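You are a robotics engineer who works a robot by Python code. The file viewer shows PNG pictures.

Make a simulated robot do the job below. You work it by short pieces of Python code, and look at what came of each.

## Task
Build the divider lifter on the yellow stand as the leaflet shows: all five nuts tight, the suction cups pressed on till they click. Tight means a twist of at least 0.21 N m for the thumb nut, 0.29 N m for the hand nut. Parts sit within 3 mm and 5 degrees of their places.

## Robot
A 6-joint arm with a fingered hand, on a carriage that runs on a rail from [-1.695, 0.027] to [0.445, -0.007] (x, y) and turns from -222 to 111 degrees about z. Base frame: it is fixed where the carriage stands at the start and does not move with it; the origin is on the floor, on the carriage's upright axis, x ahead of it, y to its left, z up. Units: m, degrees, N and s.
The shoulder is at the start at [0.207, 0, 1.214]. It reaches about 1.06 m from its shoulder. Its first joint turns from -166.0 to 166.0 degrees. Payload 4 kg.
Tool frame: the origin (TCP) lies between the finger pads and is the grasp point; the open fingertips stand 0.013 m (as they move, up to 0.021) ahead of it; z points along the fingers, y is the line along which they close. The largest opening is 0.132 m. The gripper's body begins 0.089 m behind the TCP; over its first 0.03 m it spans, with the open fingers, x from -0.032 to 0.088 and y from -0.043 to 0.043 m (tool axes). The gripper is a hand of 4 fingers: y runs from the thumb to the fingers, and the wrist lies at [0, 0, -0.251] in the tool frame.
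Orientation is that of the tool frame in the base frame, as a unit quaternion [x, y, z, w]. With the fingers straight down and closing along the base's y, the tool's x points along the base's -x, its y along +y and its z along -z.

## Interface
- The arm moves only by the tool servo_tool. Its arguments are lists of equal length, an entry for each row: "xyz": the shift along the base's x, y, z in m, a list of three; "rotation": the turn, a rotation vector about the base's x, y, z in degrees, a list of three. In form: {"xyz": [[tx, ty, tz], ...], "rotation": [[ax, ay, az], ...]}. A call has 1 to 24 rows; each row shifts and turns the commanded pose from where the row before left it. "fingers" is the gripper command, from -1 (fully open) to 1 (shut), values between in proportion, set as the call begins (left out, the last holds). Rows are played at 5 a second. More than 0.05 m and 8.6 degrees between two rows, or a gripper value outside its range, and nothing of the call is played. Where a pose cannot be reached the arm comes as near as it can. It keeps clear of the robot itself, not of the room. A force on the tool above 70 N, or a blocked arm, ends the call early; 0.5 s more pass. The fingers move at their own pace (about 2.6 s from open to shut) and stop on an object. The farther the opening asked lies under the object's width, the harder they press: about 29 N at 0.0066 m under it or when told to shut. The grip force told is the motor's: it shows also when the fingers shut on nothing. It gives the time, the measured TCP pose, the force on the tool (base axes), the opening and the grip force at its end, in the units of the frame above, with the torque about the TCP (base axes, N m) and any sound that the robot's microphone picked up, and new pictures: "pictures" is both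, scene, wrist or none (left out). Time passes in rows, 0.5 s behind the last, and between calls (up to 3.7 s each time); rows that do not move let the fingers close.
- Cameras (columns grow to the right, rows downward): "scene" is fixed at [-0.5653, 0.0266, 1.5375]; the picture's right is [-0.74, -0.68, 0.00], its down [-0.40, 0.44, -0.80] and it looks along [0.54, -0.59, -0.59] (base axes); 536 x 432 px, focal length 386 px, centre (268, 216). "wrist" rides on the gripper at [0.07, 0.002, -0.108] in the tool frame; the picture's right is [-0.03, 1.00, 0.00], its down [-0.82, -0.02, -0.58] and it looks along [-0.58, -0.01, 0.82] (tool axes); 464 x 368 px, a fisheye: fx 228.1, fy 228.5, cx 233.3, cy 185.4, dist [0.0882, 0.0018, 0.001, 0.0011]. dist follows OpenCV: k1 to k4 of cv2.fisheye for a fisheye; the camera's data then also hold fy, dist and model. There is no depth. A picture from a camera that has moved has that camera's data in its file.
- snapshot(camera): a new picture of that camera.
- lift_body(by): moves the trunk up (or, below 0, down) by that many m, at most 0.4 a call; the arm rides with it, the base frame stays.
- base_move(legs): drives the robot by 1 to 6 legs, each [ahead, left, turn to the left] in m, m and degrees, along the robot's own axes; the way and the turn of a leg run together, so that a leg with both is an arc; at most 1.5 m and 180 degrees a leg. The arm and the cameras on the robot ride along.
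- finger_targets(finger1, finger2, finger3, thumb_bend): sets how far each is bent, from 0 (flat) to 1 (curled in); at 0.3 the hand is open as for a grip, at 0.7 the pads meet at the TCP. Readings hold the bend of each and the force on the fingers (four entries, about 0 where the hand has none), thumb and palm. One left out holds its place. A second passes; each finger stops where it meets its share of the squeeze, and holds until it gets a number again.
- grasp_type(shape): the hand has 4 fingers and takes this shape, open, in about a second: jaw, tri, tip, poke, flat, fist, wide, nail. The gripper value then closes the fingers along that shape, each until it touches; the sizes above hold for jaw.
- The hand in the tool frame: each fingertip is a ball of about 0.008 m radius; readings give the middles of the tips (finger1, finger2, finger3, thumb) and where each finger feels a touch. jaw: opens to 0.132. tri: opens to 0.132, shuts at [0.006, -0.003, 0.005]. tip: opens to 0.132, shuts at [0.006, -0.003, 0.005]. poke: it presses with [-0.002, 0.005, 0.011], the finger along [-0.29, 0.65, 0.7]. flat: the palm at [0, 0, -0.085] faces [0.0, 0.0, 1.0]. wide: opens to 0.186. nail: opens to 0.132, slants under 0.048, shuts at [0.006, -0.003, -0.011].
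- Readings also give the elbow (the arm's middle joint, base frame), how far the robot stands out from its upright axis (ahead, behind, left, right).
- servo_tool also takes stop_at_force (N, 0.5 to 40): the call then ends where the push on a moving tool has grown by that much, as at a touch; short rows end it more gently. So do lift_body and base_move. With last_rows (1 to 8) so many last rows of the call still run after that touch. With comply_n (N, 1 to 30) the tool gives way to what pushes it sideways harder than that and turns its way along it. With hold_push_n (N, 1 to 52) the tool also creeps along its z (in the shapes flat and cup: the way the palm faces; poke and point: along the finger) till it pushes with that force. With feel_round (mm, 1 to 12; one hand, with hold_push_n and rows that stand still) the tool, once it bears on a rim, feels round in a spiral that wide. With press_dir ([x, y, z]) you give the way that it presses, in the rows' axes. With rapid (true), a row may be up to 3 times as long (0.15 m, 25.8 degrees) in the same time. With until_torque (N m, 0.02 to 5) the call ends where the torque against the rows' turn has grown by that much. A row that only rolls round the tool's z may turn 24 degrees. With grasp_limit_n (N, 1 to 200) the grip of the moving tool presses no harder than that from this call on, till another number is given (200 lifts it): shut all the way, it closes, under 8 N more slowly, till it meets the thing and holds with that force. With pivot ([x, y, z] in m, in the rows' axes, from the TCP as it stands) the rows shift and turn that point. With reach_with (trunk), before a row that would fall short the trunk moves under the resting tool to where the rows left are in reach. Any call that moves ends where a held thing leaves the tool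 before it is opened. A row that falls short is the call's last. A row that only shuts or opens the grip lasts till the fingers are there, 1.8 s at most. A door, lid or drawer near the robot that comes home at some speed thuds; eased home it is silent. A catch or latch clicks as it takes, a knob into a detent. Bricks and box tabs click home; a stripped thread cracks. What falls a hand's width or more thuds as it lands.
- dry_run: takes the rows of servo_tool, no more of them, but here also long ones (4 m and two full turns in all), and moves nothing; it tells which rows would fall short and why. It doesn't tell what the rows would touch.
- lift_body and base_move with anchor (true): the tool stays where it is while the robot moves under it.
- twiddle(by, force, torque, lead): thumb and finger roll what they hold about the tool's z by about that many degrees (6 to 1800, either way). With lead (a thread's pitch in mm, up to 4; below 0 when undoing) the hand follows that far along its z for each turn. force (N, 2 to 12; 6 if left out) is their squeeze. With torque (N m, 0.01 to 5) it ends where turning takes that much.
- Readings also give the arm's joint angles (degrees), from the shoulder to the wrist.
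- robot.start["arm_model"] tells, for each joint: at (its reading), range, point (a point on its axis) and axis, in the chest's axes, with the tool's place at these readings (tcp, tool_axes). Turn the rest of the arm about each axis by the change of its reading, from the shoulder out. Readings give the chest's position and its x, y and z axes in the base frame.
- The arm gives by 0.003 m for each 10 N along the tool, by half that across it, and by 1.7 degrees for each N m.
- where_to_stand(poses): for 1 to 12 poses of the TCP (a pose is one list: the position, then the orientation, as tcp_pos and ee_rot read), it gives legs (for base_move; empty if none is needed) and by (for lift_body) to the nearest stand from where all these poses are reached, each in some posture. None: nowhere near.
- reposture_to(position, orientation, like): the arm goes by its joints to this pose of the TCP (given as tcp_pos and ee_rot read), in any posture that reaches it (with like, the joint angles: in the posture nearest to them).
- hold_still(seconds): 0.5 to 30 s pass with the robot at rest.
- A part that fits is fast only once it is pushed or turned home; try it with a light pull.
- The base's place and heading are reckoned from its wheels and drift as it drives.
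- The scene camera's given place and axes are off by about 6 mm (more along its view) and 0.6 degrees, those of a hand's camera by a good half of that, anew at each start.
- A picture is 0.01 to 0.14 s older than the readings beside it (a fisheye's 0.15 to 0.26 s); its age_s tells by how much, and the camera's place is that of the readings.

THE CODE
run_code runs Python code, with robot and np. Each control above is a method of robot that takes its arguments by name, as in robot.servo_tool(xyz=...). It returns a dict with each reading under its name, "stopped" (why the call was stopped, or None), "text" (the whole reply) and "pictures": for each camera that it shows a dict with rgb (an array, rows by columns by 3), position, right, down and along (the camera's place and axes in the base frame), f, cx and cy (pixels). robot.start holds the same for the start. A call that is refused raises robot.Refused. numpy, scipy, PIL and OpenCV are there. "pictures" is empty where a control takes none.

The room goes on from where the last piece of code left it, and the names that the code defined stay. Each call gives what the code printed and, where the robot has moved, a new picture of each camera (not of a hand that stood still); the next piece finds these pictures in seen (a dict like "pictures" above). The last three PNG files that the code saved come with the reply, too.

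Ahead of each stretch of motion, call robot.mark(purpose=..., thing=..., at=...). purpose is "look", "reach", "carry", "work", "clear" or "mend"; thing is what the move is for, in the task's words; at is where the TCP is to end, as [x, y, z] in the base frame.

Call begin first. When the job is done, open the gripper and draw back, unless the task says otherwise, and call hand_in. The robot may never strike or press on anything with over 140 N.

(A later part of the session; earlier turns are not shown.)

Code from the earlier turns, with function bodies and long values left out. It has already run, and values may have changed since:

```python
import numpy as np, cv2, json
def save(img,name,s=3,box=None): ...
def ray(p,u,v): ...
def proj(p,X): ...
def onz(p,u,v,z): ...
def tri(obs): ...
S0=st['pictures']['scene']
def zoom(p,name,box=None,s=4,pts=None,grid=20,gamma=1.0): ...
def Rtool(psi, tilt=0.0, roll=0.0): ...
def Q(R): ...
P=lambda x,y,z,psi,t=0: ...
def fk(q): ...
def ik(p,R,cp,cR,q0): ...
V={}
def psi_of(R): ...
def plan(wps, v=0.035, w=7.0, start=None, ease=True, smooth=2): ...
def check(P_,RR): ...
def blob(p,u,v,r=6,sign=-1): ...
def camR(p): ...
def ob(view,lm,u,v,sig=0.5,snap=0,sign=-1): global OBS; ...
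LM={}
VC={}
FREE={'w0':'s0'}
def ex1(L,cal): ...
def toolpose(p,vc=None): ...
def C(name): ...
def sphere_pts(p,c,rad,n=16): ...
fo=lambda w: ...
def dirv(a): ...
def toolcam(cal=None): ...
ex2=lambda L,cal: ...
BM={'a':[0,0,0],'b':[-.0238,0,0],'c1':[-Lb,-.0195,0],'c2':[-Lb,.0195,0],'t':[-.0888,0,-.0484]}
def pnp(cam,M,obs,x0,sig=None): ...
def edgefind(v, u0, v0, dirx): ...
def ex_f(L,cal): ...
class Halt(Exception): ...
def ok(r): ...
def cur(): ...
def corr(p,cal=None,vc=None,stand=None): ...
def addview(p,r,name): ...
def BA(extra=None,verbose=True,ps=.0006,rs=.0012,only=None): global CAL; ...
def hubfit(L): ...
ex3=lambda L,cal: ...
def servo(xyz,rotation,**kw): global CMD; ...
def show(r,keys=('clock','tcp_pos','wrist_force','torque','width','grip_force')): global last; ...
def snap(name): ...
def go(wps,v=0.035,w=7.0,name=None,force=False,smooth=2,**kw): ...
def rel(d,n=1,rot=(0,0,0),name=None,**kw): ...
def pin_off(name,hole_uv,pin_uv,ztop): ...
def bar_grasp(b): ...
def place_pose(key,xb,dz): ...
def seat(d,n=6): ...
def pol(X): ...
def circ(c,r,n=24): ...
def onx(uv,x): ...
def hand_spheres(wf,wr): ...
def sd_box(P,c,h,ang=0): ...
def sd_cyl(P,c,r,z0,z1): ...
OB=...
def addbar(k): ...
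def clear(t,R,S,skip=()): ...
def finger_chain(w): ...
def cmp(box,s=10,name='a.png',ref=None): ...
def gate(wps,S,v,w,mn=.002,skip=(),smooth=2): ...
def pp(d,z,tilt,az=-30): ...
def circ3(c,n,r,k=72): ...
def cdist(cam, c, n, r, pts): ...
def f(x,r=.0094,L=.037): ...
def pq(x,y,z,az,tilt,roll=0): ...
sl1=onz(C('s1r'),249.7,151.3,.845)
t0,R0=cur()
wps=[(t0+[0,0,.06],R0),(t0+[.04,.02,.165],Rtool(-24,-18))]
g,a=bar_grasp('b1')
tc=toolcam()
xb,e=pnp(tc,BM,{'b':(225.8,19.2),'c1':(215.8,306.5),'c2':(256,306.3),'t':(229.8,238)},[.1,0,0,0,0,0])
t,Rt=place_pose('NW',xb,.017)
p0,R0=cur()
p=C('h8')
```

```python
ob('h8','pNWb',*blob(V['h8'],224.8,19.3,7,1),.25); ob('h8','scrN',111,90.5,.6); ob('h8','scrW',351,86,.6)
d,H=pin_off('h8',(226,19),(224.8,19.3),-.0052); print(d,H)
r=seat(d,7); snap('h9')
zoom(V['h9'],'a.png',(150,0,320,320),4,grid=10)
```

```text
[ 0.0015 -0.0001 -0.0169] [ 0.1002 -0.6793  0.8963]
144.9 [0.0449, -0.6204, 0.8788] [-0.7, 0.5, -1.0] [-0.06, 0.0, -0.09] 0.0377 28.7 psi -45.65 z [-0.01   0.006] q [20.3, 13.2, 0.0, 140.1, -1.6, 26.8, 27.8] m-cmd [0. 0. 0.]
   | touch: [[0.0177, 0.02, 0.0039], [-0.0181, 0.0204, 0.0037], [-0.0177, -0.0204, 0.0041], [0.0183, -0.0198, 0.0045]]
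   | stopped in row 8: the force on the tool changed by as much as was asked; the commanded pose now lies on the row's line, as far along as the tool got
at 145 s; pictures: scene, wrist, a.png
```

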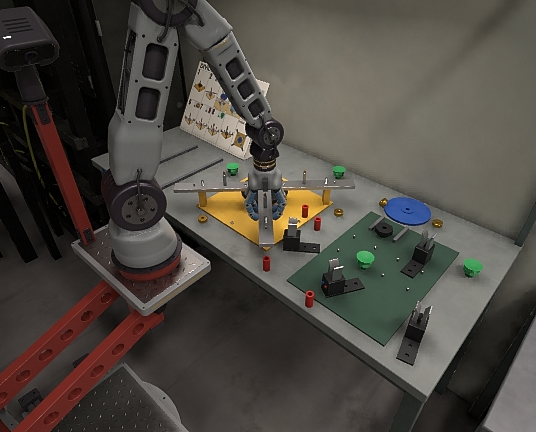

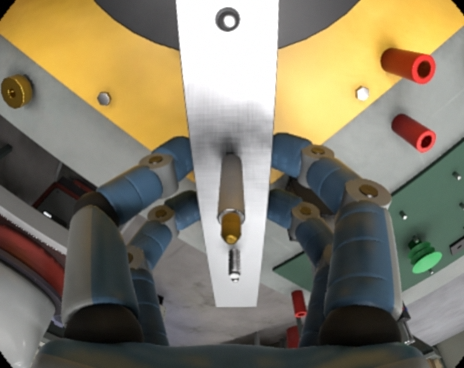

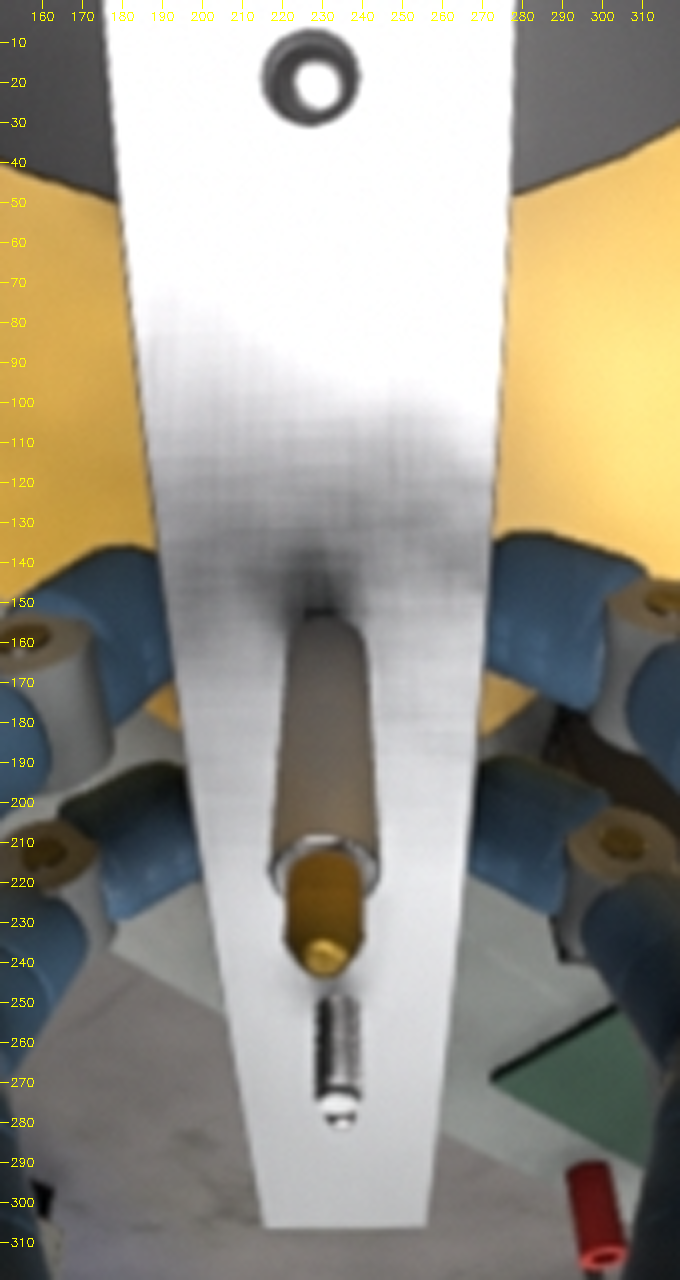

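```python
addbar('NW')
BA(ex3,None); hc,ha,ra,rb,_=hubfit(LM); print(hc,ha)
zoom(V['h1'],'a.png',(0,205,80,285),12,grid=5,gamma=.7)
zoom(V['h5'],'b.png',(155,270,265,340),10,grid=5,gamma=.7)
zoom(S0,'c.png',(365,185,455,245),13,grid=5,gamma=.7)
```

```text
cal mm [3.502  1.0973 4.8771] deg [ 0.21    0.0437 -0.0672] sd [0.348  0.2126 0.3772] [0.0678 0.0893 0.0611] cost 49.0651388842099 stand {'s0': array([ 0.0003,  0.0015, -0.0023])}
[ 0.1438 -0.7221  0.8793] -0.7597767792040263
at 145 s; pictures: a.png, b.png, c.png
```

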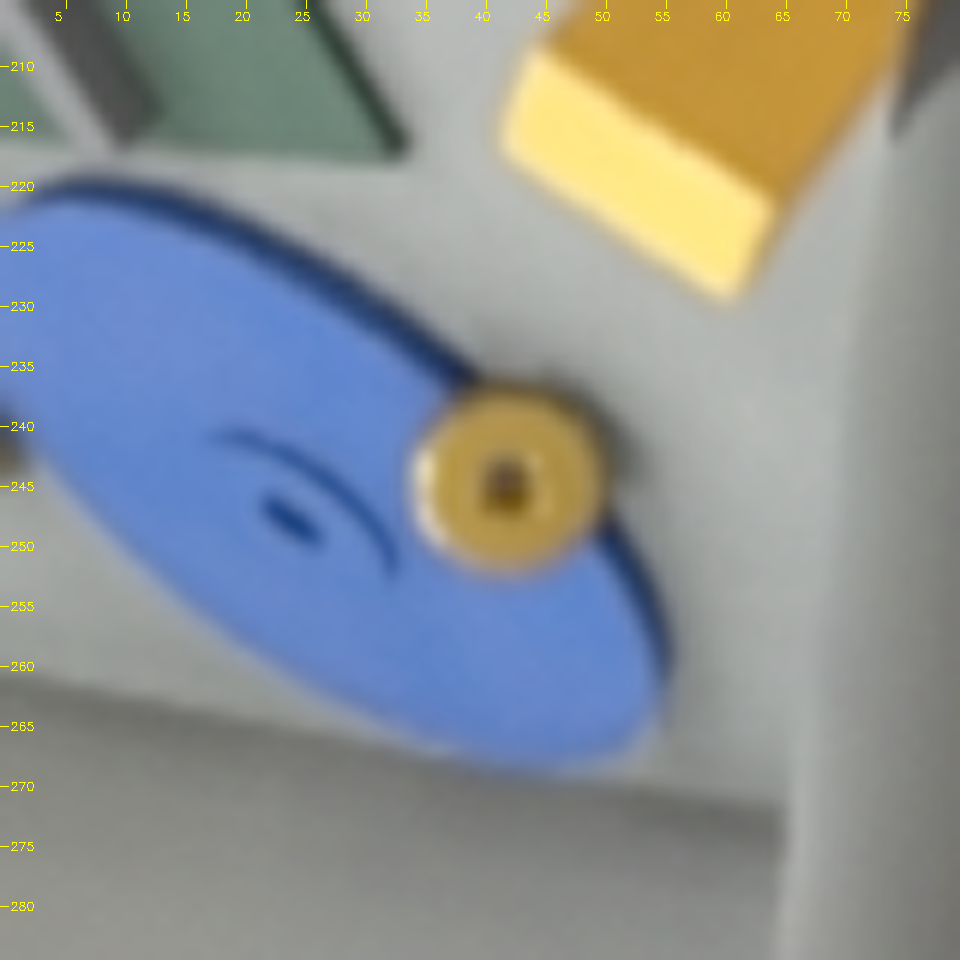

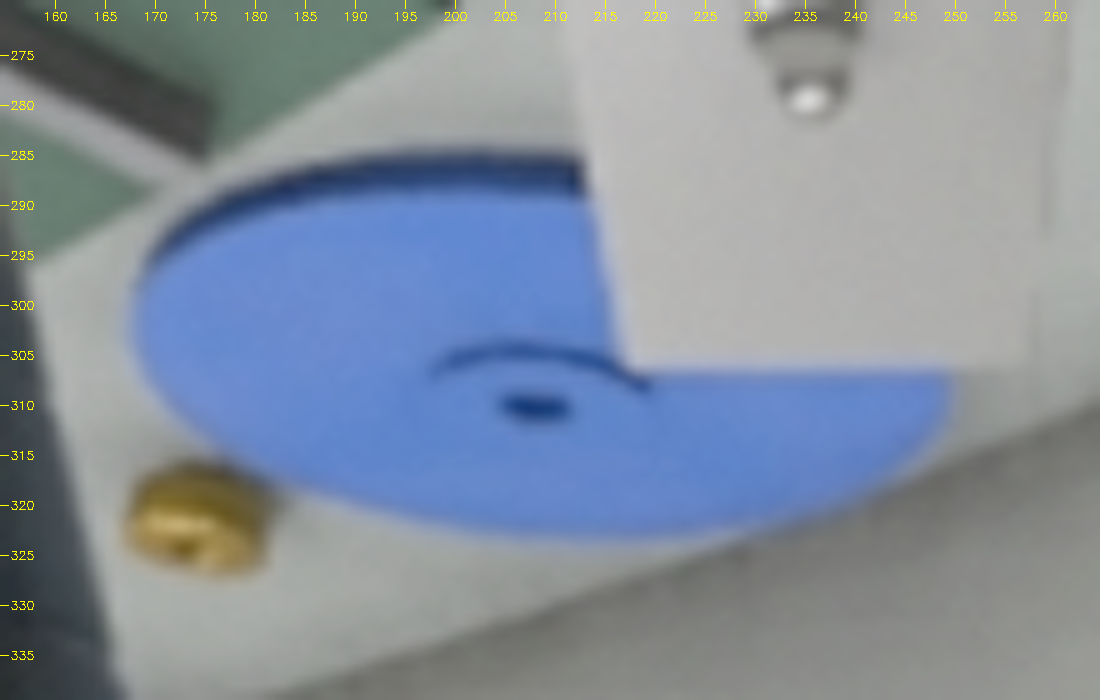

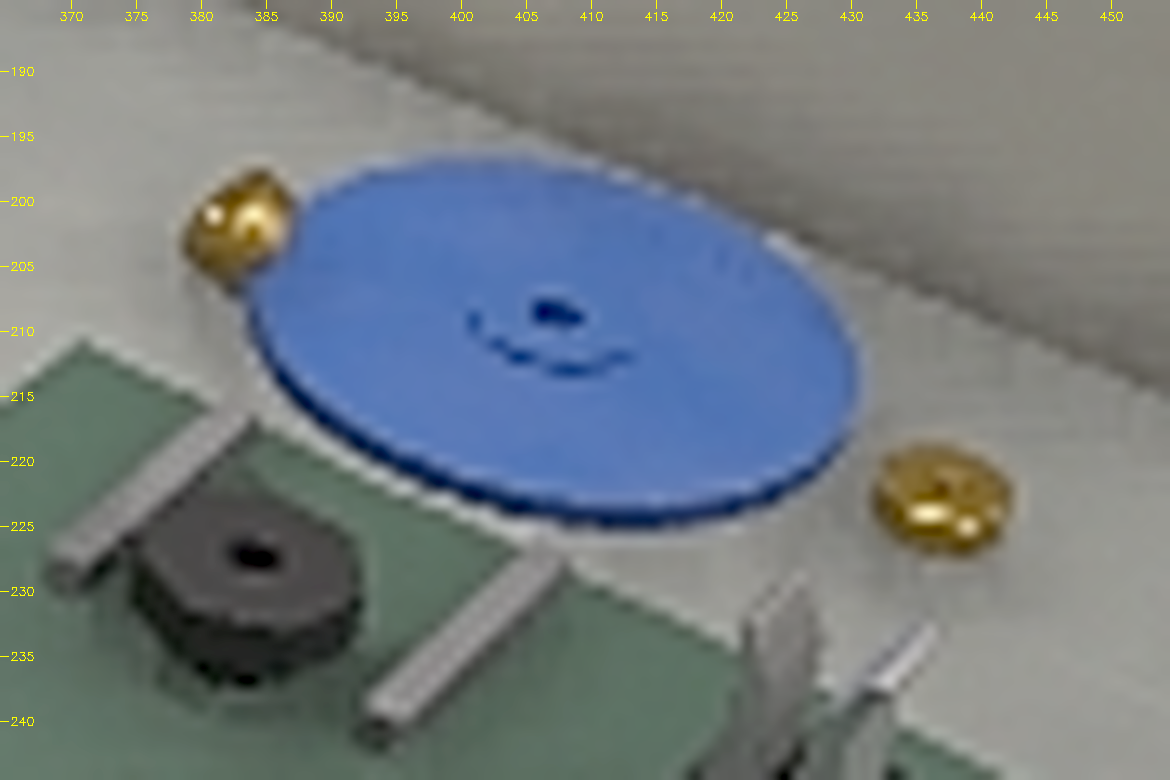

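```python
ob('h1','dhole',23.7,247.7,.4); ob('h5','dhole',208,310.2,.4); ob('S','dhole',407.3,208.5,.4); ob('h4','dhole',208.3,301,.4)
ob('h5','scrW',105,97,.6); ob('h5','scrS',362.5,92,.6)
ob('h1','matSE',33,217.5,.6); ob('S','matSE',371,210.8,.6); ob('h5','matSE',200,269.3,.6)
ob('h5','nut4',173.5,324.3,.7); ob('S','nut4',436.8,221.7,.6)
ob('h1','nut3',41.8,245,.5); ob('S','nut3',381.7,201,1.5)
ob('S','hnut',384,227,.5)
BA(ex3,1.,only=('d','m','n'))
dh=LM['dhole']
for z in (.806,.808):
  print(z)
  for n,uvs in [('h5',[(167.5,302),(200,288),(215,323.6),(249.7,309),(185,319)]),('h1',[(54.6,262),(45,268.7),(20,224.8),(15,255.5)]),('S',[(383.5,206),(430.5,213.5),(402,196.5),(413,223.3)])]:
    print(n,[round(float(np.linalg.norm((onz(C(n),*uv,z)-dh)[:2])),4) for uv in uvs])
print('boss',[np.linalg.norm((onz(C('h5'),*uv,dh[2])-dh)[:2]) for uv in[(197.5,307.3),(220,309),(207,305.2)]])
for n,uvs in [('h5',[(170,339),(230,323.5),(264,310.5)]),('h1',[(2,261.3),(63,271.3)]),('S',[(387,186),(424,202),(454,214.5)])]:
    print(n,'back edge',[onz(C(n),*uv,.801)[:2] for uv in uvs])
print('mat edge',[onz(C('S'),*uv,.804)[:2] for uv in[(371,210.8),(398,223),(455,250.5)]])
print('hnut',onz(C('S'),384,227,.828),onz(C('S'),383.5,236,.804))
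```

```text
cal mm [3.597  1.0113 4.8772] deg [ 0.1813  0.0186 -0.0792] sd [0.3407 0.206  0.3755] [0.0637 0.0858 0.0598] cost 54.66762723433099 stand {'s0': array([-0.    ,  0.0011, -0.002 ])}
S [-0.5  1.5  1.8] [0.63 0.47 0.07] {}
b1g [ 0.1 -0.6 -0. ] [-0.01 -0.   -0.  ] {}
b2g [0.6 0.8 0.5] [ 0.03 -0.02 -0.  ] {}
b3g [0.7 0.1 0.1] [ 0.01 -0.03  0.02] {'scrE': [-1.0, -0.6]}
b4g [-0.4  0.6 -0.5] [ 0.01  0.01 -0.03] {}
b4h [-0.5 -0.5 -0.2] [-0.05  0.08  0.08] {}
b4r [-0.  -0.1 -0.2] [-0.01 -0.01  0.  ] {}
c1h [-0.2  0.1 -0.1] [ 0.   -0.01 -0.01] {}
h1 [ 1.6  0.3 -1. ] [ 0.01 -0.14 -0.08] {}
h2 [ 0.1 -0.2 -0.4] [0.   0.02 0.  ] {}
h4 [-0.2  0.4  1.5] [-0.02  0.03  0.03] {}
h5 [ 0.1  0.5 -0.5] [ 0.03 -0.01 -0.  ] {}
h6 [-0.7 -0.  -0.3] [-0.01  0.01  0.01] {'cup1': [-1.0, -0.4]}
h8 [0.3 0.  1. ] [ 0.01 -0.01  0.  ] {}
s1h [ 0.  -0.3  0.4] [-0.02 -0.    0.04] {}
s1i [-0.6 -0.5 -0.5] [-0.02  0.02 -0.02] {}
w0 [ 0.  -0.   0.2] [-0.02  0.    0.  ] {}
w1 [-0.3 -0.4  0.2] [-0.05  0.02 -0.03] {}
dhole [-0.2189 -1.0041  0.8105] [1.9 1.5 1.3]
matSE [-0.1352 -0.9234  0.8023] [2.  1.5 1.6]
nut3 [-0.1407 -0.9799  0.8173] [4.  3.2 2.6]
nut4 [-0.3186 -0.9957  0.816 ] [2.5 2.  1.8]
0.806
h5 [0.0717, 0.0712, 0.0774, 0.073, 0.0789]
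h1 [0.0731, 0.077, 0.0725, 0.0815]
S [0.0731, 0.0717, 0.0756, 0.0698]
0.808
h5 [0.0713, 0.0748, 0.0721, 0.0726, 0.0743]
h1 [0.0741, 0.0741, 0.0761, 0.0761]
S [0.0733, 0.0712, 0.0726, 0.0724]
boss [np.float64(0.019700782406939527), np.float64(0.02222107026446894), np.float64(0.019920687237808606)]
h5 back edge [array([-0.4624, -1.0703]), array([-0.2575, -1.0911]), array([-0.1661, -1.0922])]
h1 back edge [array([-0.3896, -1.0911]), array([-0.1659, -1.0888])]
S back edge [array([-0.0991, -1.0954]), array([-0.238, -1.09 ]), array([-0.3385, -1.0885])]
mat edge [array([-0.1357, -0.9244]), array([-0.2296, -0.9248]), array([-0.4077, -0.9184])]
hnut [-0.2194 -0.8486  0.828 ] [-0.2277 -0.8393  0.804 ]
at 145 s; pictures: none, as the robot has not moved
```

```python
robot.mark(purpose='clear',thing='fourth arm',at=[0.045,-0.66,0.985])
ok(rel([0,0,0],1,fingers=fo(.056)))
p0,R0=cur()
ok(go([(p0+[0,0,.085],R0),([.04,-.70,.99],Rtool(-15))],v=.035,name='m0'))
robot.mark(purpose='reach',thing='blue plate',at=[-0.219,-1.004,0.81])
r=show(robot.base_move(legs=[[-0.0055,-0.157,0]])); CMD=None; print(r['robot x, y, heading'],r['chest position']); snap('m1')
zoom(V['m0'],'a.png',s=2.5); zoom(V['m1'],'b.png',s=2.5)
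```

```text
146.4 [0.0451, -0.6196, 0.8786] [0.1, 0.2, 0.1] [0.01, 0.01, 0.0] 0.0559 0.0 psi -45.54 z [-0.01   0.006] q [20.4, 13.2, 0.0, 140.1, -1.7, 26.8, 27.6] m-cmd [ 0.2  0.8 -0.2]
   | mean force: [0.24, -0.61, 0.25]
148.8 [0.0405, -0.7003, 0.9899] [0.5, 0.6, -0.1] [-0.01, -0.02, 0.0] 0.0561 0.1 psi -15.06 z [ 0.002 -0.002] q [17.7, 9.0, 0.0, 121.8, 0.1, 49.1, -1.7] m-cmd [ 0.7  0.5 -0.3]
   err mm [ 0.5 -0.3 -0.1]
150.3 [-0.1143, -0.6979, 0.9892] [0.1, 0.2, 0.9] [0.02, -0.01, 0.02] 0.0561 0.1 psi -15.17 z [ 0. -0.] q [17.6, 9.0, 0.0, 121.7, 0.0, 49.2, -1.5] m-cmd [-154.1    2.9   -1. ]
[0.0029, 0.0007, -88.9] [0.0049, -0.2973, 1.0433]
at 150 s; pictures: scene, wrist, a.png, b.png
```

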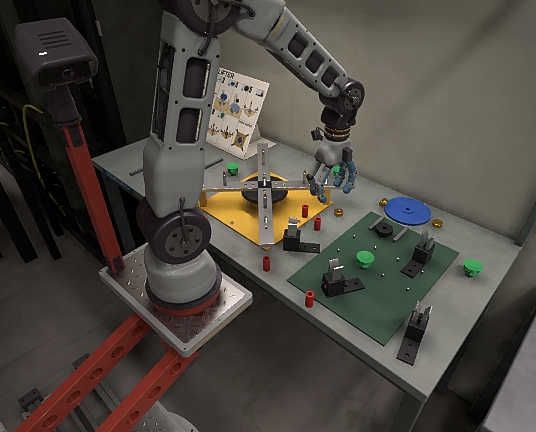

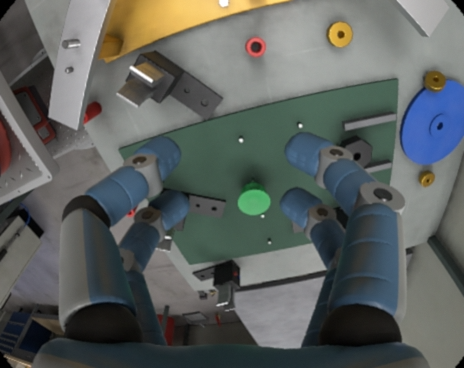

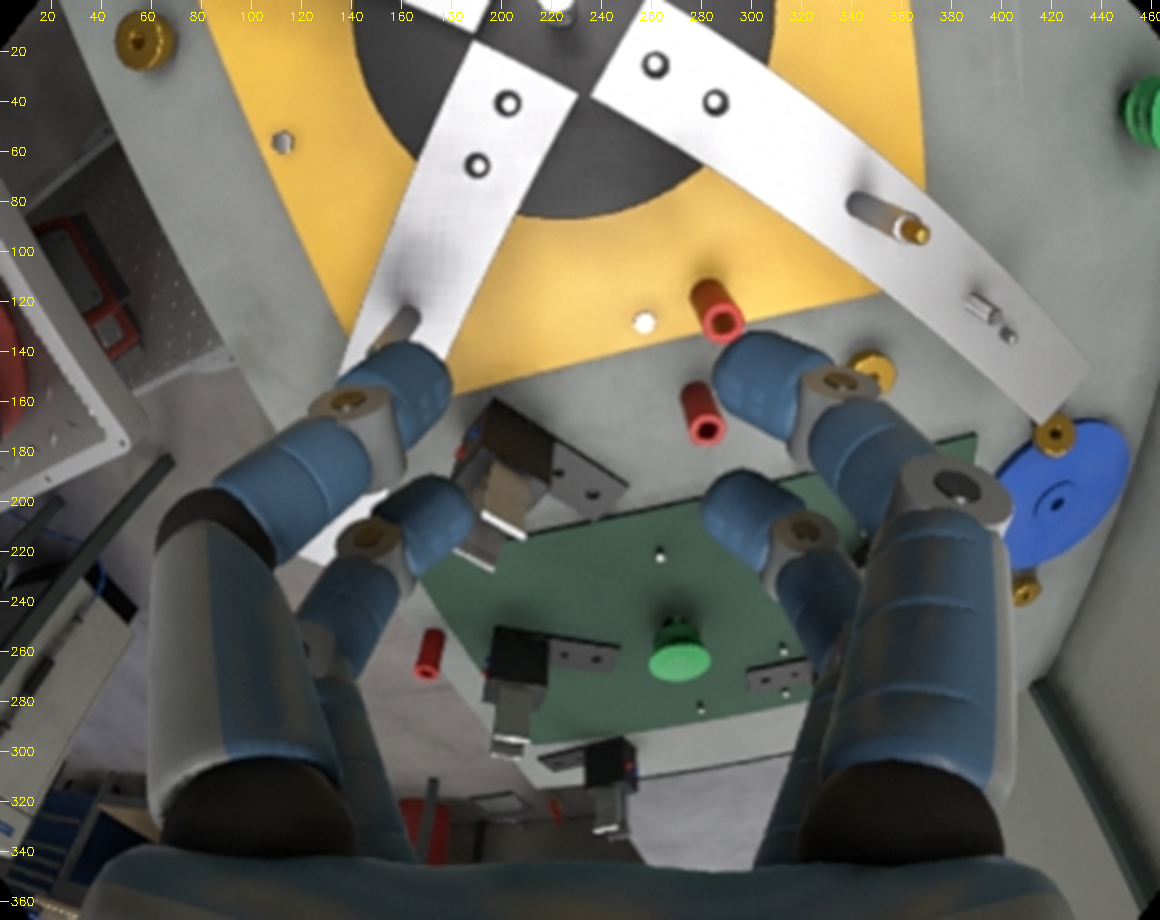

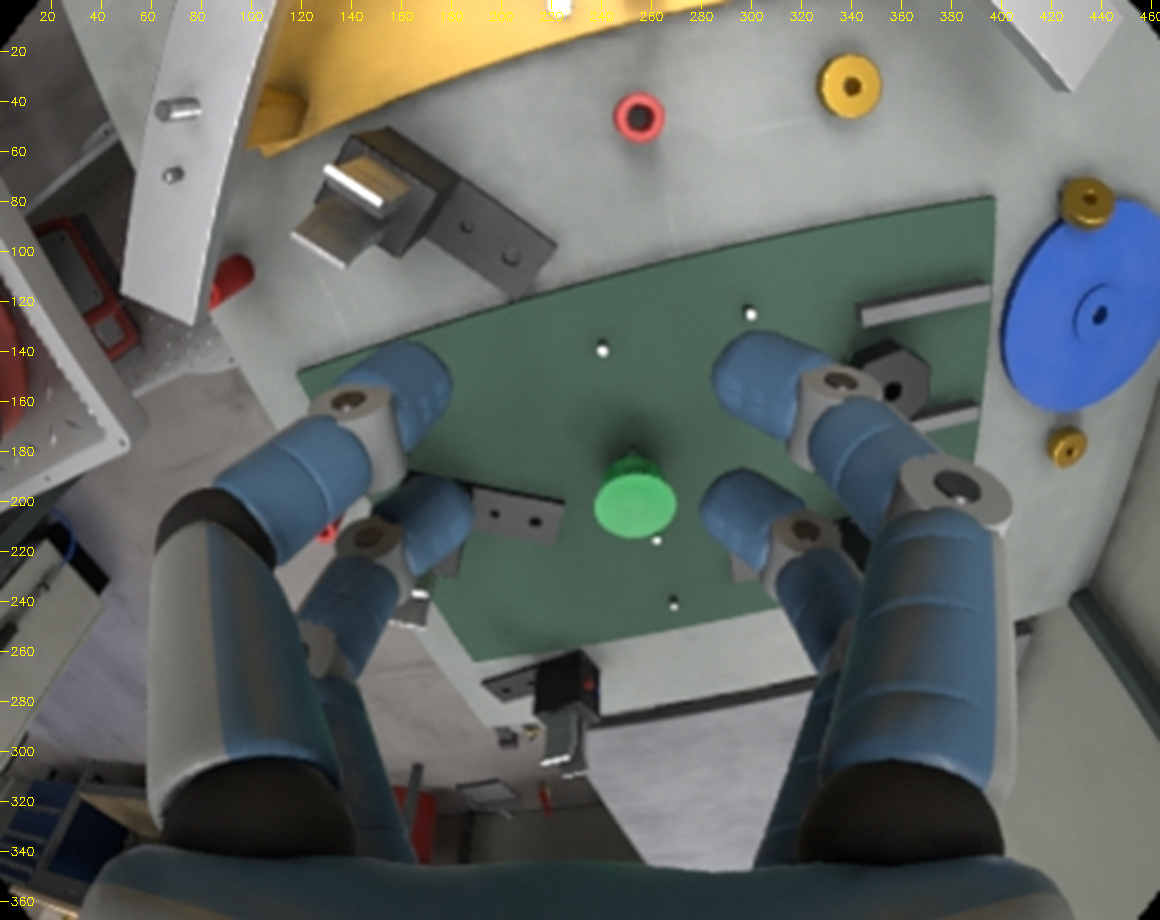

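```python
for v in V:
    if v not in FREE and v!='m1': FREE[v]='sA'
for l,u,v,r_ in [('pNWa',202.3,40.7,4),('pNWb',190.3,65.7,4),('pSWa',261.3,25.3,4),('pSWb',285.3,40.3,4),('scrW',257,128.3,7),('mp1',263.2,221.7,4)]: ob('m0',l,u,v,.4,r_,1)
ob('m0','scrN',112.3,56.3,.6); ob('m0','cup3',271,264,.6); ob('m0','dhole',422,201,.5); ob('m0','matSE',389.5,172.8,.6); ob('m0','sl2',282.3,171.5,.5); ob('m0','sl1',288.3,128.7,.5); ob('m0','gh1',222.7,188.3,.5); ob('m0','nut3',421.7,173,.6); ob('m0','nut4',409.3,236.5,.7)
ob('m0','g2h1',224.7,261.3,.5); ob('m0','g2h2',238.3,263,.5); ob('m0','gh2',236.3,197,.5)
ob('m1','mp1',240.3,139.3,.4,5,1); ob('m1','cup3',253,201.7,.6); ob('m1','dhole',439.3,125.3,.5); ob('m1','matSE',397,78,.6); ob('m1','sl2',254.8,46.3,.4); ob('m1','gh1',186,90,.5); ob('m1','gh2',204,102,.5); ob('m1','nut3',435.3,79,.6); ob('m1','nut4',427,180,.7)
ob('m1','g2h1',197,204.7,.5); ob('m1','g2h2',213.3,207.7,.5); ob('m1','nut2',340,34,.4); ob('m1','hnut',356.7,155.7,.7)
ob('m1','gj1',129.5,66.5,1);ob('m1','gj2',152.3,80.3,1)
ob('h1','nut2',33.3,181,.5); ob('s1i','nut2',448,178.3,.6); ob('h4','sl2',91,162,.5); ob('s1r','sl1',249.7,151.3,.5); ob('s1r','scrW',198,195,.5); ob('s1r','sl2',280.5,277,.5); ob('s1r','nut2',406,189,.6)
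ob('m0','nut1',54.3,16.7,.7); ob('s1i','nut1',36,94.3,.7); ob('s1h','nut1',73.3,110.7,.7)
BA(ex3,1.,only=('d','m','n','g','h','sl','st','cup')); hc,ha,ra,rb,_=hubfit(LM); print(hc,ha)
zoom(V['m1'],'a.png',(385,55,464,200),8,grid=10,gamma=.7)
zoom(V['m0'],'b.png',(390,155,464,250),10,grid=10,gamma=.7)
```

```text
cal mm [3.4542 0.9714 4.8368] deg [ 0.161   0.0262 -0.0599] sd [0.3183 0.184  0.366 ] [0.0528 0.078  0.057 ] cost 70.68873797355137 stand {'s0': array([-0.0012,  0.0022,  0.0013]), 'sA': array([-0.0009,  0.0013,  0.0031])}
S [-0.3  0.6  0.3] [0.61 0.44 0.11] {}
b1g [ 0.2 -0.7 -0. ] [-0.01 -0.   -0.  ] {}
b2g [0.6 0.7 0.5] [ 0.03 -0.02 -0.  ] {}
b3g [0.7 0.1 0.1] [ 0.   -0.03  0.02] {}
b4g [-0.4  0.6 -0.4] [ 0.01  0.01 -0.02] {}
b4h [-0.5 -0.5 -0.2] [-0.05  0.08  0.09] {}
b4r [-0.  -0.2 -0.1] [-0.01 -0.01  0.01] {}
c1h [-0.2 -0.  -0.1] [ 0.   -0.02 -0.01] {}
h1 [ 1.8  0.3 -0.9] [ 0.01 -0.12 -0.08] {}
h2 [ 0.  -0.3 -0.3] [0.   0.02 0.  ] {}
h4 [-0.2  0.2  1.9] [0.   0.03 0.04] {'scrW': [-1.2, -0.7]}
h5 [ 0.1  0.6 -0.4] [ 0.04 -0.02  0.  ] {}
h6 [-0.7 -0.1 -0.2] [-0.01  0.01  0.01] {'cup1': [-1.0, -0.5]}
h8 [ 0.3 -0.   1.1] [ 0.01 -0.01 -0.  ] {}
m0 [-0.2  0.4 -0.2] [-0.03  0.05  0.02] {}
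m1 [ 0.  -0.   0.4] [-0.01 -0.   -0.  ] {'gj2': [-1.1, 0.1]}
s1h [-0.1 -0.3  0.5] [-0.01 -0.    0.04] {}
s1i [-0.6 -0.5 -0.4] [ 0.    0.   -0.04] {}
s1r [ 0.4  0.  -1. ] [-0.01 -0.01 -0.01] {}
w0 [ 0.  -0.   0.2] [-0.02  0.   -0.  ] {}
w1 [-0.4 -0.4  0.3] [-0.06  0.03 -0.03] {}
cup1 [ 0.1125 -0.6216  0.8444] [1.  1.2 1.4]
cup3 [-0.2498 -0.6864  0.8409] [1.4 1.  1.1]
dhole [-0.2157 -1.0029  0.811 ] [1.4 1.6 1.2]
g2h1 [-0.2564 -0.5927  0.8093] [3.6 2.  3.9]
g2h2 [-0.2686 -0.6174  0.8106] [3.9 1.8 4. ]
gh1 [-0.0828 -0.6452  0.8051] [1.  0.9 1.4]
gh2 [-0.1046 -0.6608  0.8048] [1.3 1.  2.5]
gj1 [-0.0337 -0.628   0.8949] [0.9 0.9 0.9]
gj2 [-0.0525 -0.6422  0.8949] [0.9 0.8 0.9]
gj3 [-0.0506 -0.6051  0.895 ] [1.  0.9 1. ]
gj4 [-0.0691 -0.619   0.8955] [1.1 0.9 1.1]
hnut [-0.2196 -0.8422  0.8331] [1.5 1.5 1.9]
matSE [-0.1324 -0.922   0.8029] [1.3 1.3 1.3]
mp1 [-0.165 -0.692  0.814] [1.6 0.9 2.3]
nut1 [ 0.2252 -0.528   0.8165] [1.9 1.7 1.8]
nut2 [-0.0635 -0.8389  0.8159] [0.9 1.  1.1]
nut3 [-0.1378 -0.9782  0.8177] [1.4 1.8 1.6]
nut4 [-0.3159 -0.9948  0.8156] [2.  1.9 1.6]
sl1 [ 0.0048 -0.7538  0.8452] [0.9 0.9 1.5]
sl2 [-0.0561 -0.7377  0.8375] [0.8 0.8 1.1]
stud [ 0.1451 -0.7205  0.9061] [0.9 1.  0.6]
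[ 0.1451 -0.7205  0.8791] -0.6065443025369042
at 150 s; pictures: a.png, b.png
```

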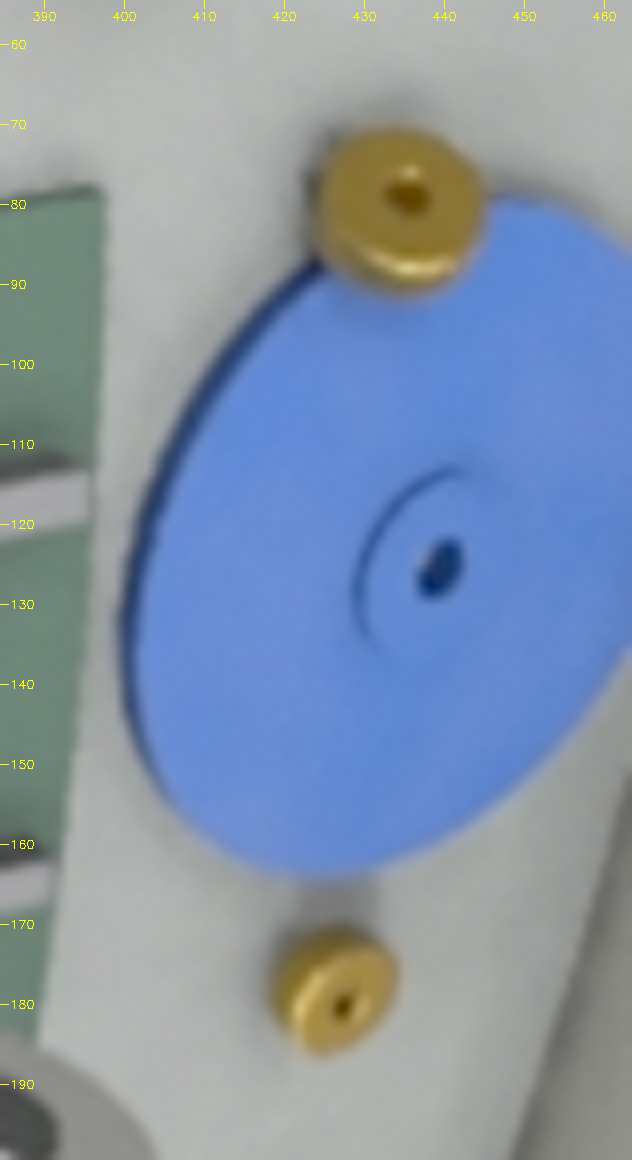

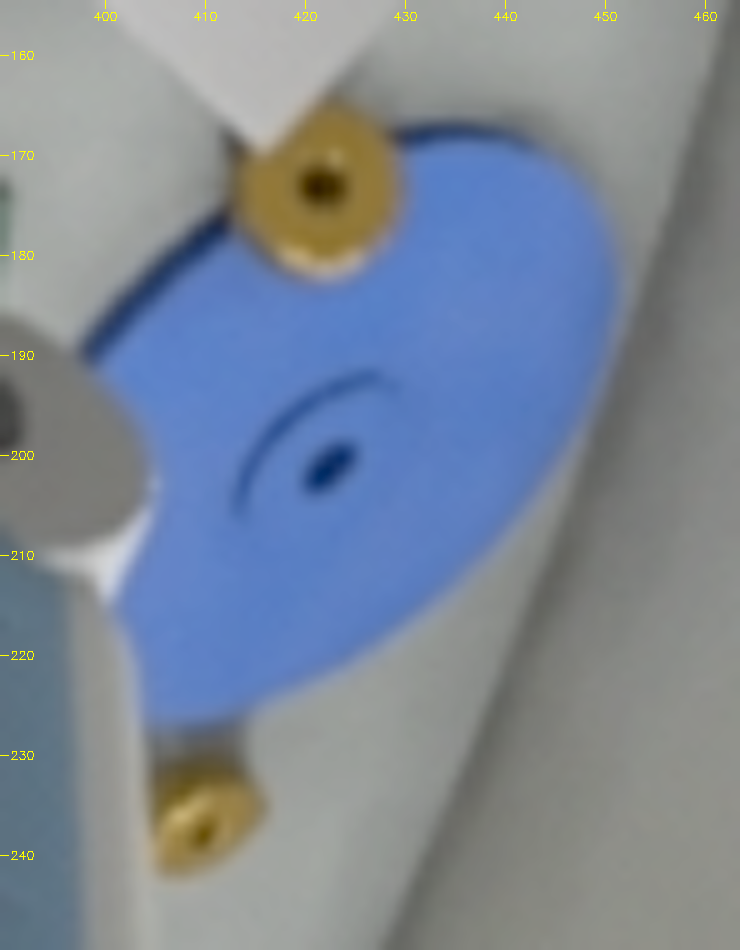

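```python
fw=lambda w: float(np.clip(1-w/.093,-1,1))
dc=LM['dhole'].copy()
show(robot.grasp_type(shape='wide')); print(last['fingertips'])
ok(go([([-.18,-.88,.96],Rtool(25)),([dc[0],dc[1]+.004,.89],Rtool(53)),([dc[0],dc[1],.845],None)],v=.033,name='d1',fingers=fw(.162)))
print(last['fingertips'],last['bend'])
zoom(V['d1'],'a.png',s=2.5,pts=proj(C('d1'),circ([dc[0],dc[1],.808],.073)))
```

```text
151.2 [-0.1157, -0.6983, 0.989] [0.3, 0.3, 0.1] [0.02, 0.0, -0.03] 0.1719 0.1 psi -15.17 z [-0.002 -0.002] q [17.6, 9.0, 0.0, 121.7, -0.1, 49.2, -1.5] m-cmd None
[[0.0181, 0.102, -0.012], [-0.0182, 0.0999, -0.0111], [-0.0175, -0.0987, -0.0113], [0.0179, -0.1, -0.0117]]
154.6 [-0.2132, -1.0012, 0.8456] [0.1, -0.8, 1.1] [0.02, -0.01, -0.01] 0.1612 0.1 psi 52.87 z [-0.005  0.006] q [18.0, 58.8, 0.0, 58.0, -0.4, 63.4, -69.9] m-cmd [2.5 1.7 0.6]
   err mm [2.5 1.7 0.6]
[[0.0173, 0.0893, -0.0042], [-0.0181, 0.088, -0.0042], [-0.0179, -0.0889, -0.0033], [0.0174, -0.0888, -0.0034]] [0.16, 0.17, 0.16, 0.09]
at 155 s; pictures: scene, wrist, a.png
```

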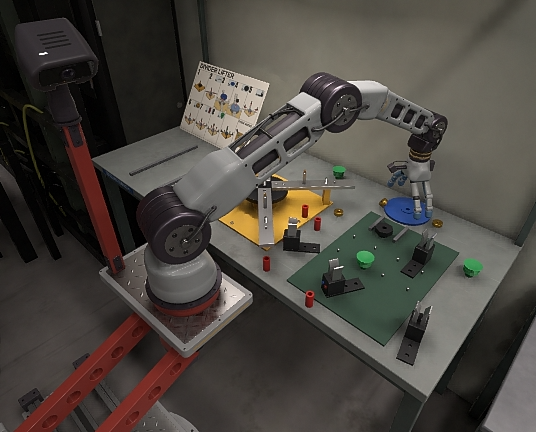

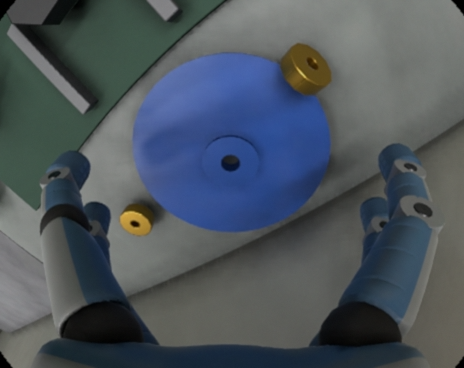

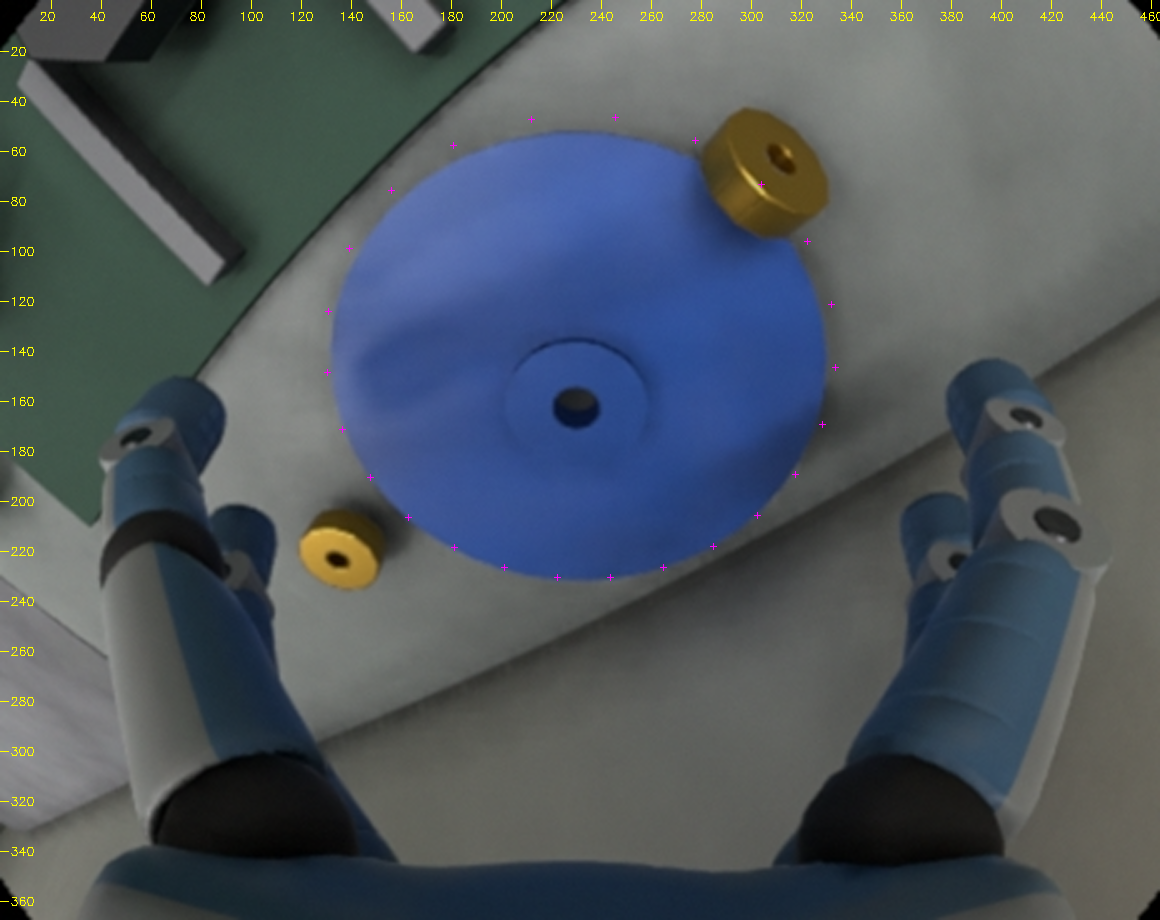

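```python
ob('d1','dhole',229.8,162.3,.4); ob('d1','nut4',134.2,223.2,.5); ob('d1','nut3',311.8,62.5,.5)
BA(ex3,1.5,only=('d','nut'));
p=C('d1'); dh=LM['dhole']
def fitcirc(P):
    P=np.array(P)[:,:2]; A=np.c_[2*P,np.ones(len(P))]; s=np.linalg.lstsq(A,(P**2).sum(1),rcond=None)[0]; c=s[:2]; r=np.sqrt(s[2]+c@c)
    return c,r,np.std(np.linalg.norm(P-c,axis=1)-r)
def outline(v,mask_fn,seed,s=4,close=0):
    im=cv2.resize(v['rgb'],None,fx=s,fy=s,interpolation=cv2.INTER_CUBIC).astype(float)
    m=mask_fn(im[...,0],im[...,1],im[...,2]).astype(np.uint8)
    if close: m=cv2.morphologyEx(m,cv2.MORPH_CLOSE,np.ones((close,close),np.uint8))
    n,l=cv2.connectedComponents(m); k=l[int(seed[1]*s),int(seed[0]*s)]
    cs,_=cv2.findContours((l==k).astype(np.uint8),cv2.RETR_EXTERNAL,cv2.CHAIN_APPROX_NONE)
    return (max(cs,key=len)[:,0]+.5)/s-.5
o=outline(V['d1'],lambda r,g,b:b>r*1.45+6,(200,120)); o=o[~((o[:,0]>272)&(o[:,1]<105))][::10]
for z in (.806,.807,.808): print(z,fitcirc([onz(p,*uv,z) for uv in o]))
print('hole dia',np.linalg.norm(onz(p,220.5,162.3,dh[2])-onz(p,239.2,162.3,dh[2])))
zoom(V['d1'],'a.png',(270,35,340,105),14,grid=5,gamma=.6)
zoom(V['d1'],'b.png',(195,125,265,195),14,grid=5,gamma=.6)
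zoom(V['d1'],'c.png',(110,190,165,245),14,grid=5,gamma=.6)
```

```text
cal mm [3.4704 0.9715 4.8443] deg [ 0.1455  0.0106 -0.0436] sd [0.3098 0.1807 0.3652] [0.0508 0.0754 0.055 ] cost 72.17277246572618 stand {'s0': array([-0.0018,  0.0021,  0.0012]), 'sA': array([-0.0016,  0.0011,  0.0033])}
S [-0.3  2.4  2.1] [0.62 0.48 0.05] {}
b1g [ 0.2 -0.7 -0. ] [-0.01 -0.01 -0.  ] {}
b2g [0.7 0.7 0.5] [ 0.03 -0.02 -0.  ] {}
b3g [0.7 0.1 0.1] [ 0.   -0.03  0.02] {}
b4g [-0.5  0.6 -0.5] [ 0.01  0.01 -0.02] {}
b4h [-0.5 -0.5 -0.2] [-0.05  0.07  0.09] {}
b4r [-0.1 -0.2 -0.2] [-0.01 -0.01  0.01] {}
c1h [-0.2 -0.  -0.1] [ 0.   -0.02 -0.01] {}
d1 [ 0.4  0.  -0.1] [ 0.   -0.02 -0.  ] {}
h1 [ 1.8  0.3 -0.9] [ 0.01 -0.11 -0.08] {}
h2 [-0.  -0.3 -0.2] [-0.    0.02  0.  ] {}
h4 [-0.2  0.3  1.9] [0.   0.03 0.04] {}
h5 [ 0.1  0.6 -0.4] [ 0.04 -0.02  0.01] {}
h6 [-0.7 -0.1 -0.2] [-0.01  0.    0.01] {}
h8 [ 0.3 -0.   1.1] [ 0.02 -0.01 -0.  ] {}
m0 [-0.1  0.4 -0.2] [-0.03  0.05  0.02] {}
m1 [-0.4 -0.1  0.5] [-0.02  0.03 -0.02] {}
s1h [-0.1 -0.2  0.5] [-0.01 -0.    0.04] {}
s1i [-0.6 -0.5 -0.4] [ 0.    0.   -0.04] {}
s1r [ 0.4  0.  -1. ] [-0.01 -0.01 -0.01] {}
w0 [-0.  -0.   0.2] [-0.02  0.    0.  ] {}
w1 [-0.4 -0.4  0.3] [-0.06  0.03 -0.03] {}
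dhole [-0.2173 -1.0037  0.8106] [0.8 0.8 1. ]
nut1 [ 0.2246 -0.5282  0.8164] [1.8 1.6 1.8]
nut2 [-0.0643 -0.8392  0.8158] [0.7 0.8 1. ]
nut3 [-0.1392 -0.9789  0.8171] [0.6 0.7 1. ]
nut4 [-0.3181 -0.9963  0.8151] [1.6 0.9 1.3]
0.806 (array([-0.2178, -1.0054]), np.float64(0.07222322329871099), np.float64(0.0003338095527829004))
0.807 (array([-0.2174, -1.0049]), np.float64(0.0717173279176583), np.float64(0.00033147134765731256))
0.808 (array([-0.217 , -1.0045]), np.float64(0.07121143253661591), np.float64(0.0003291331425317377))
hole dia 0.0129801443043713
at 155 s; pictures: a.png, b.png, c.png
```

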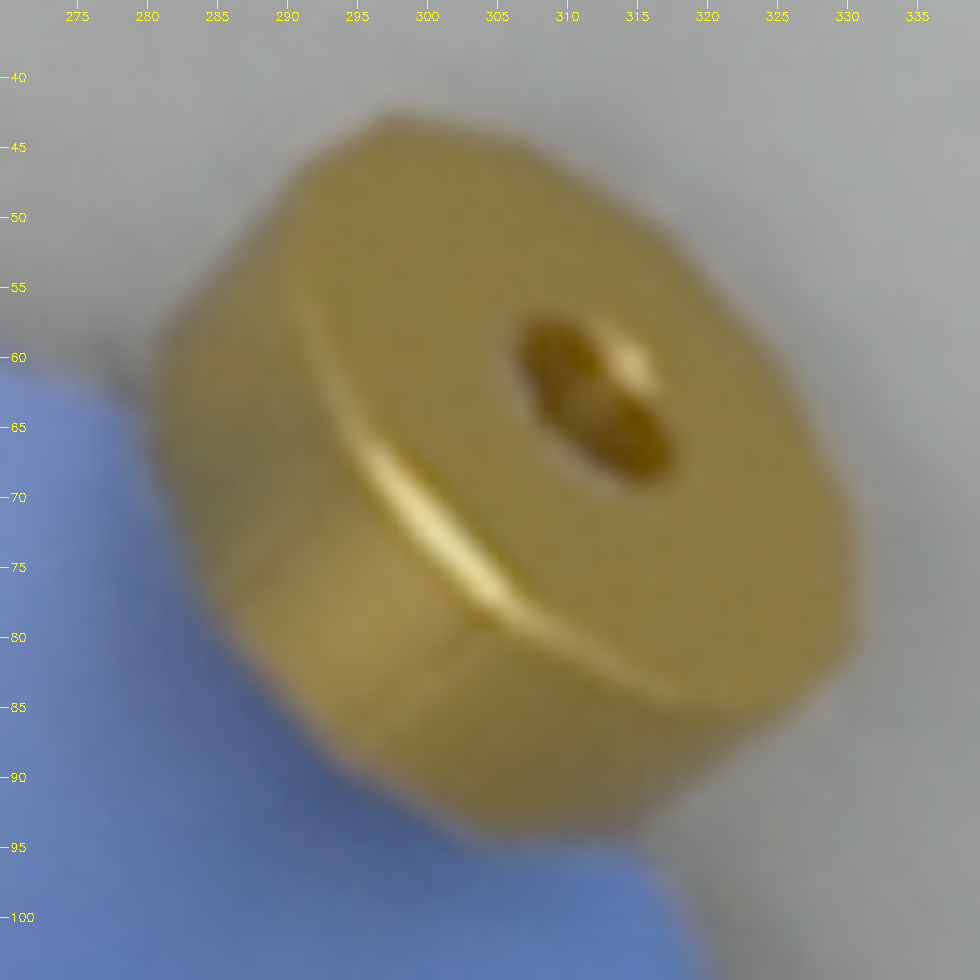

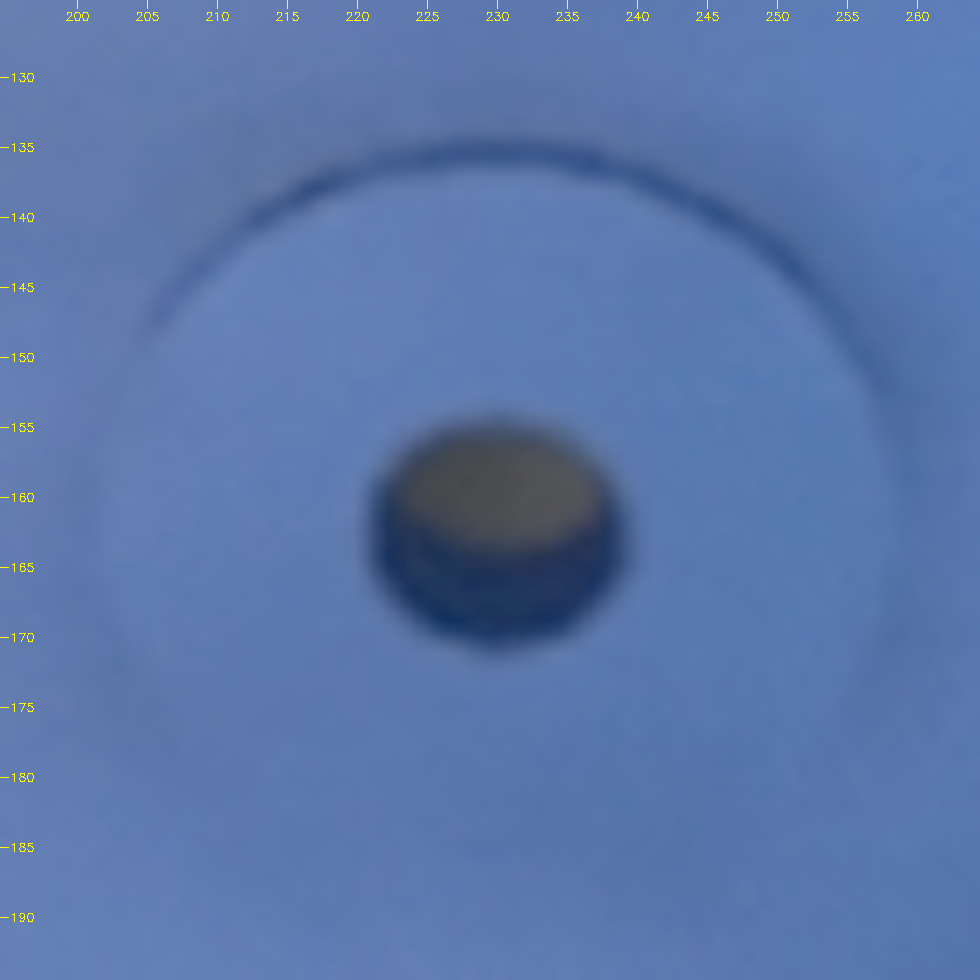

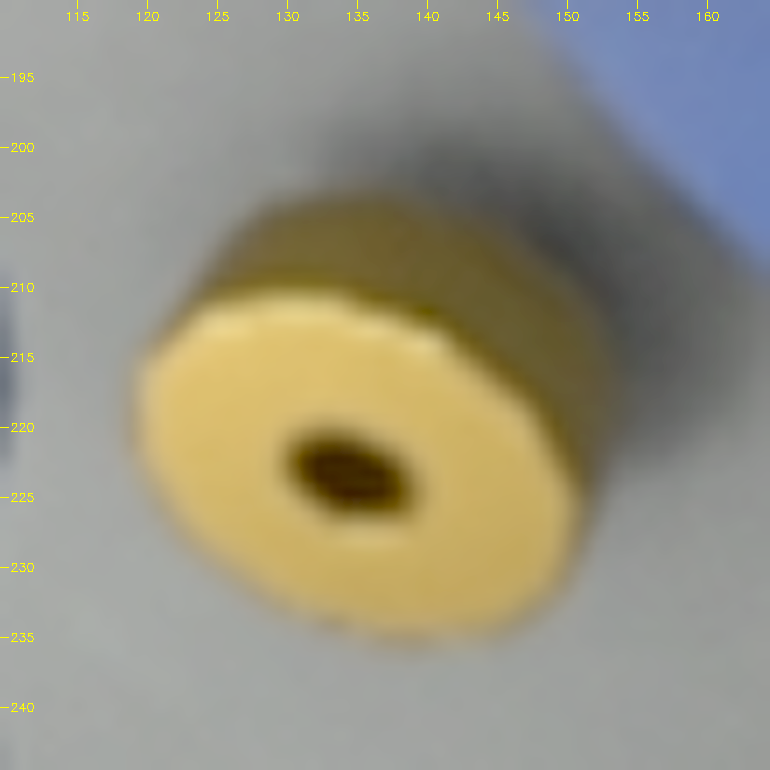

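```python
dc=np.array([-.2174,-1.0044,.807])
vc=VC['d1'][:3]
ok(go([(np.r_[dc[:2]-vc[:2],.816],Rtool(53))],v=.012,name='d2',fingers=fw(.152)))
print(last['fingertips'])
p=C('d2'); o=outline(V['d2'],lambda r,g,b:b>r*1.45+6,(230,120))
zoom(V['d2'],'a.png',s=2.5,pts=proj(p,circ(dc,.0717)))
```

```text
156.6 [-0.2211, -1.0052, 0.8165] [0.1, -0.5, 0.7] [0.04, -0.02, 0.01] 0.1516 0.3 psi 52.98 z [ 0.002 -0.004] q [18.6, 61.5, 0.0, 56.8, 0.1, 61.6, -70.7] m-cmd [-0.8  0.9  1.1]
   err mm [-3.3 -0.8  0.5]
[[0.0188, 0.0831, 0.0001], [-0.0179, 0.0839, -0.0011], [-0.0179, -0.0836, -0.0007], [0.0176, -0.0838, -0.001]]
at 157 s; pictures: scene, wrist, a.png
```

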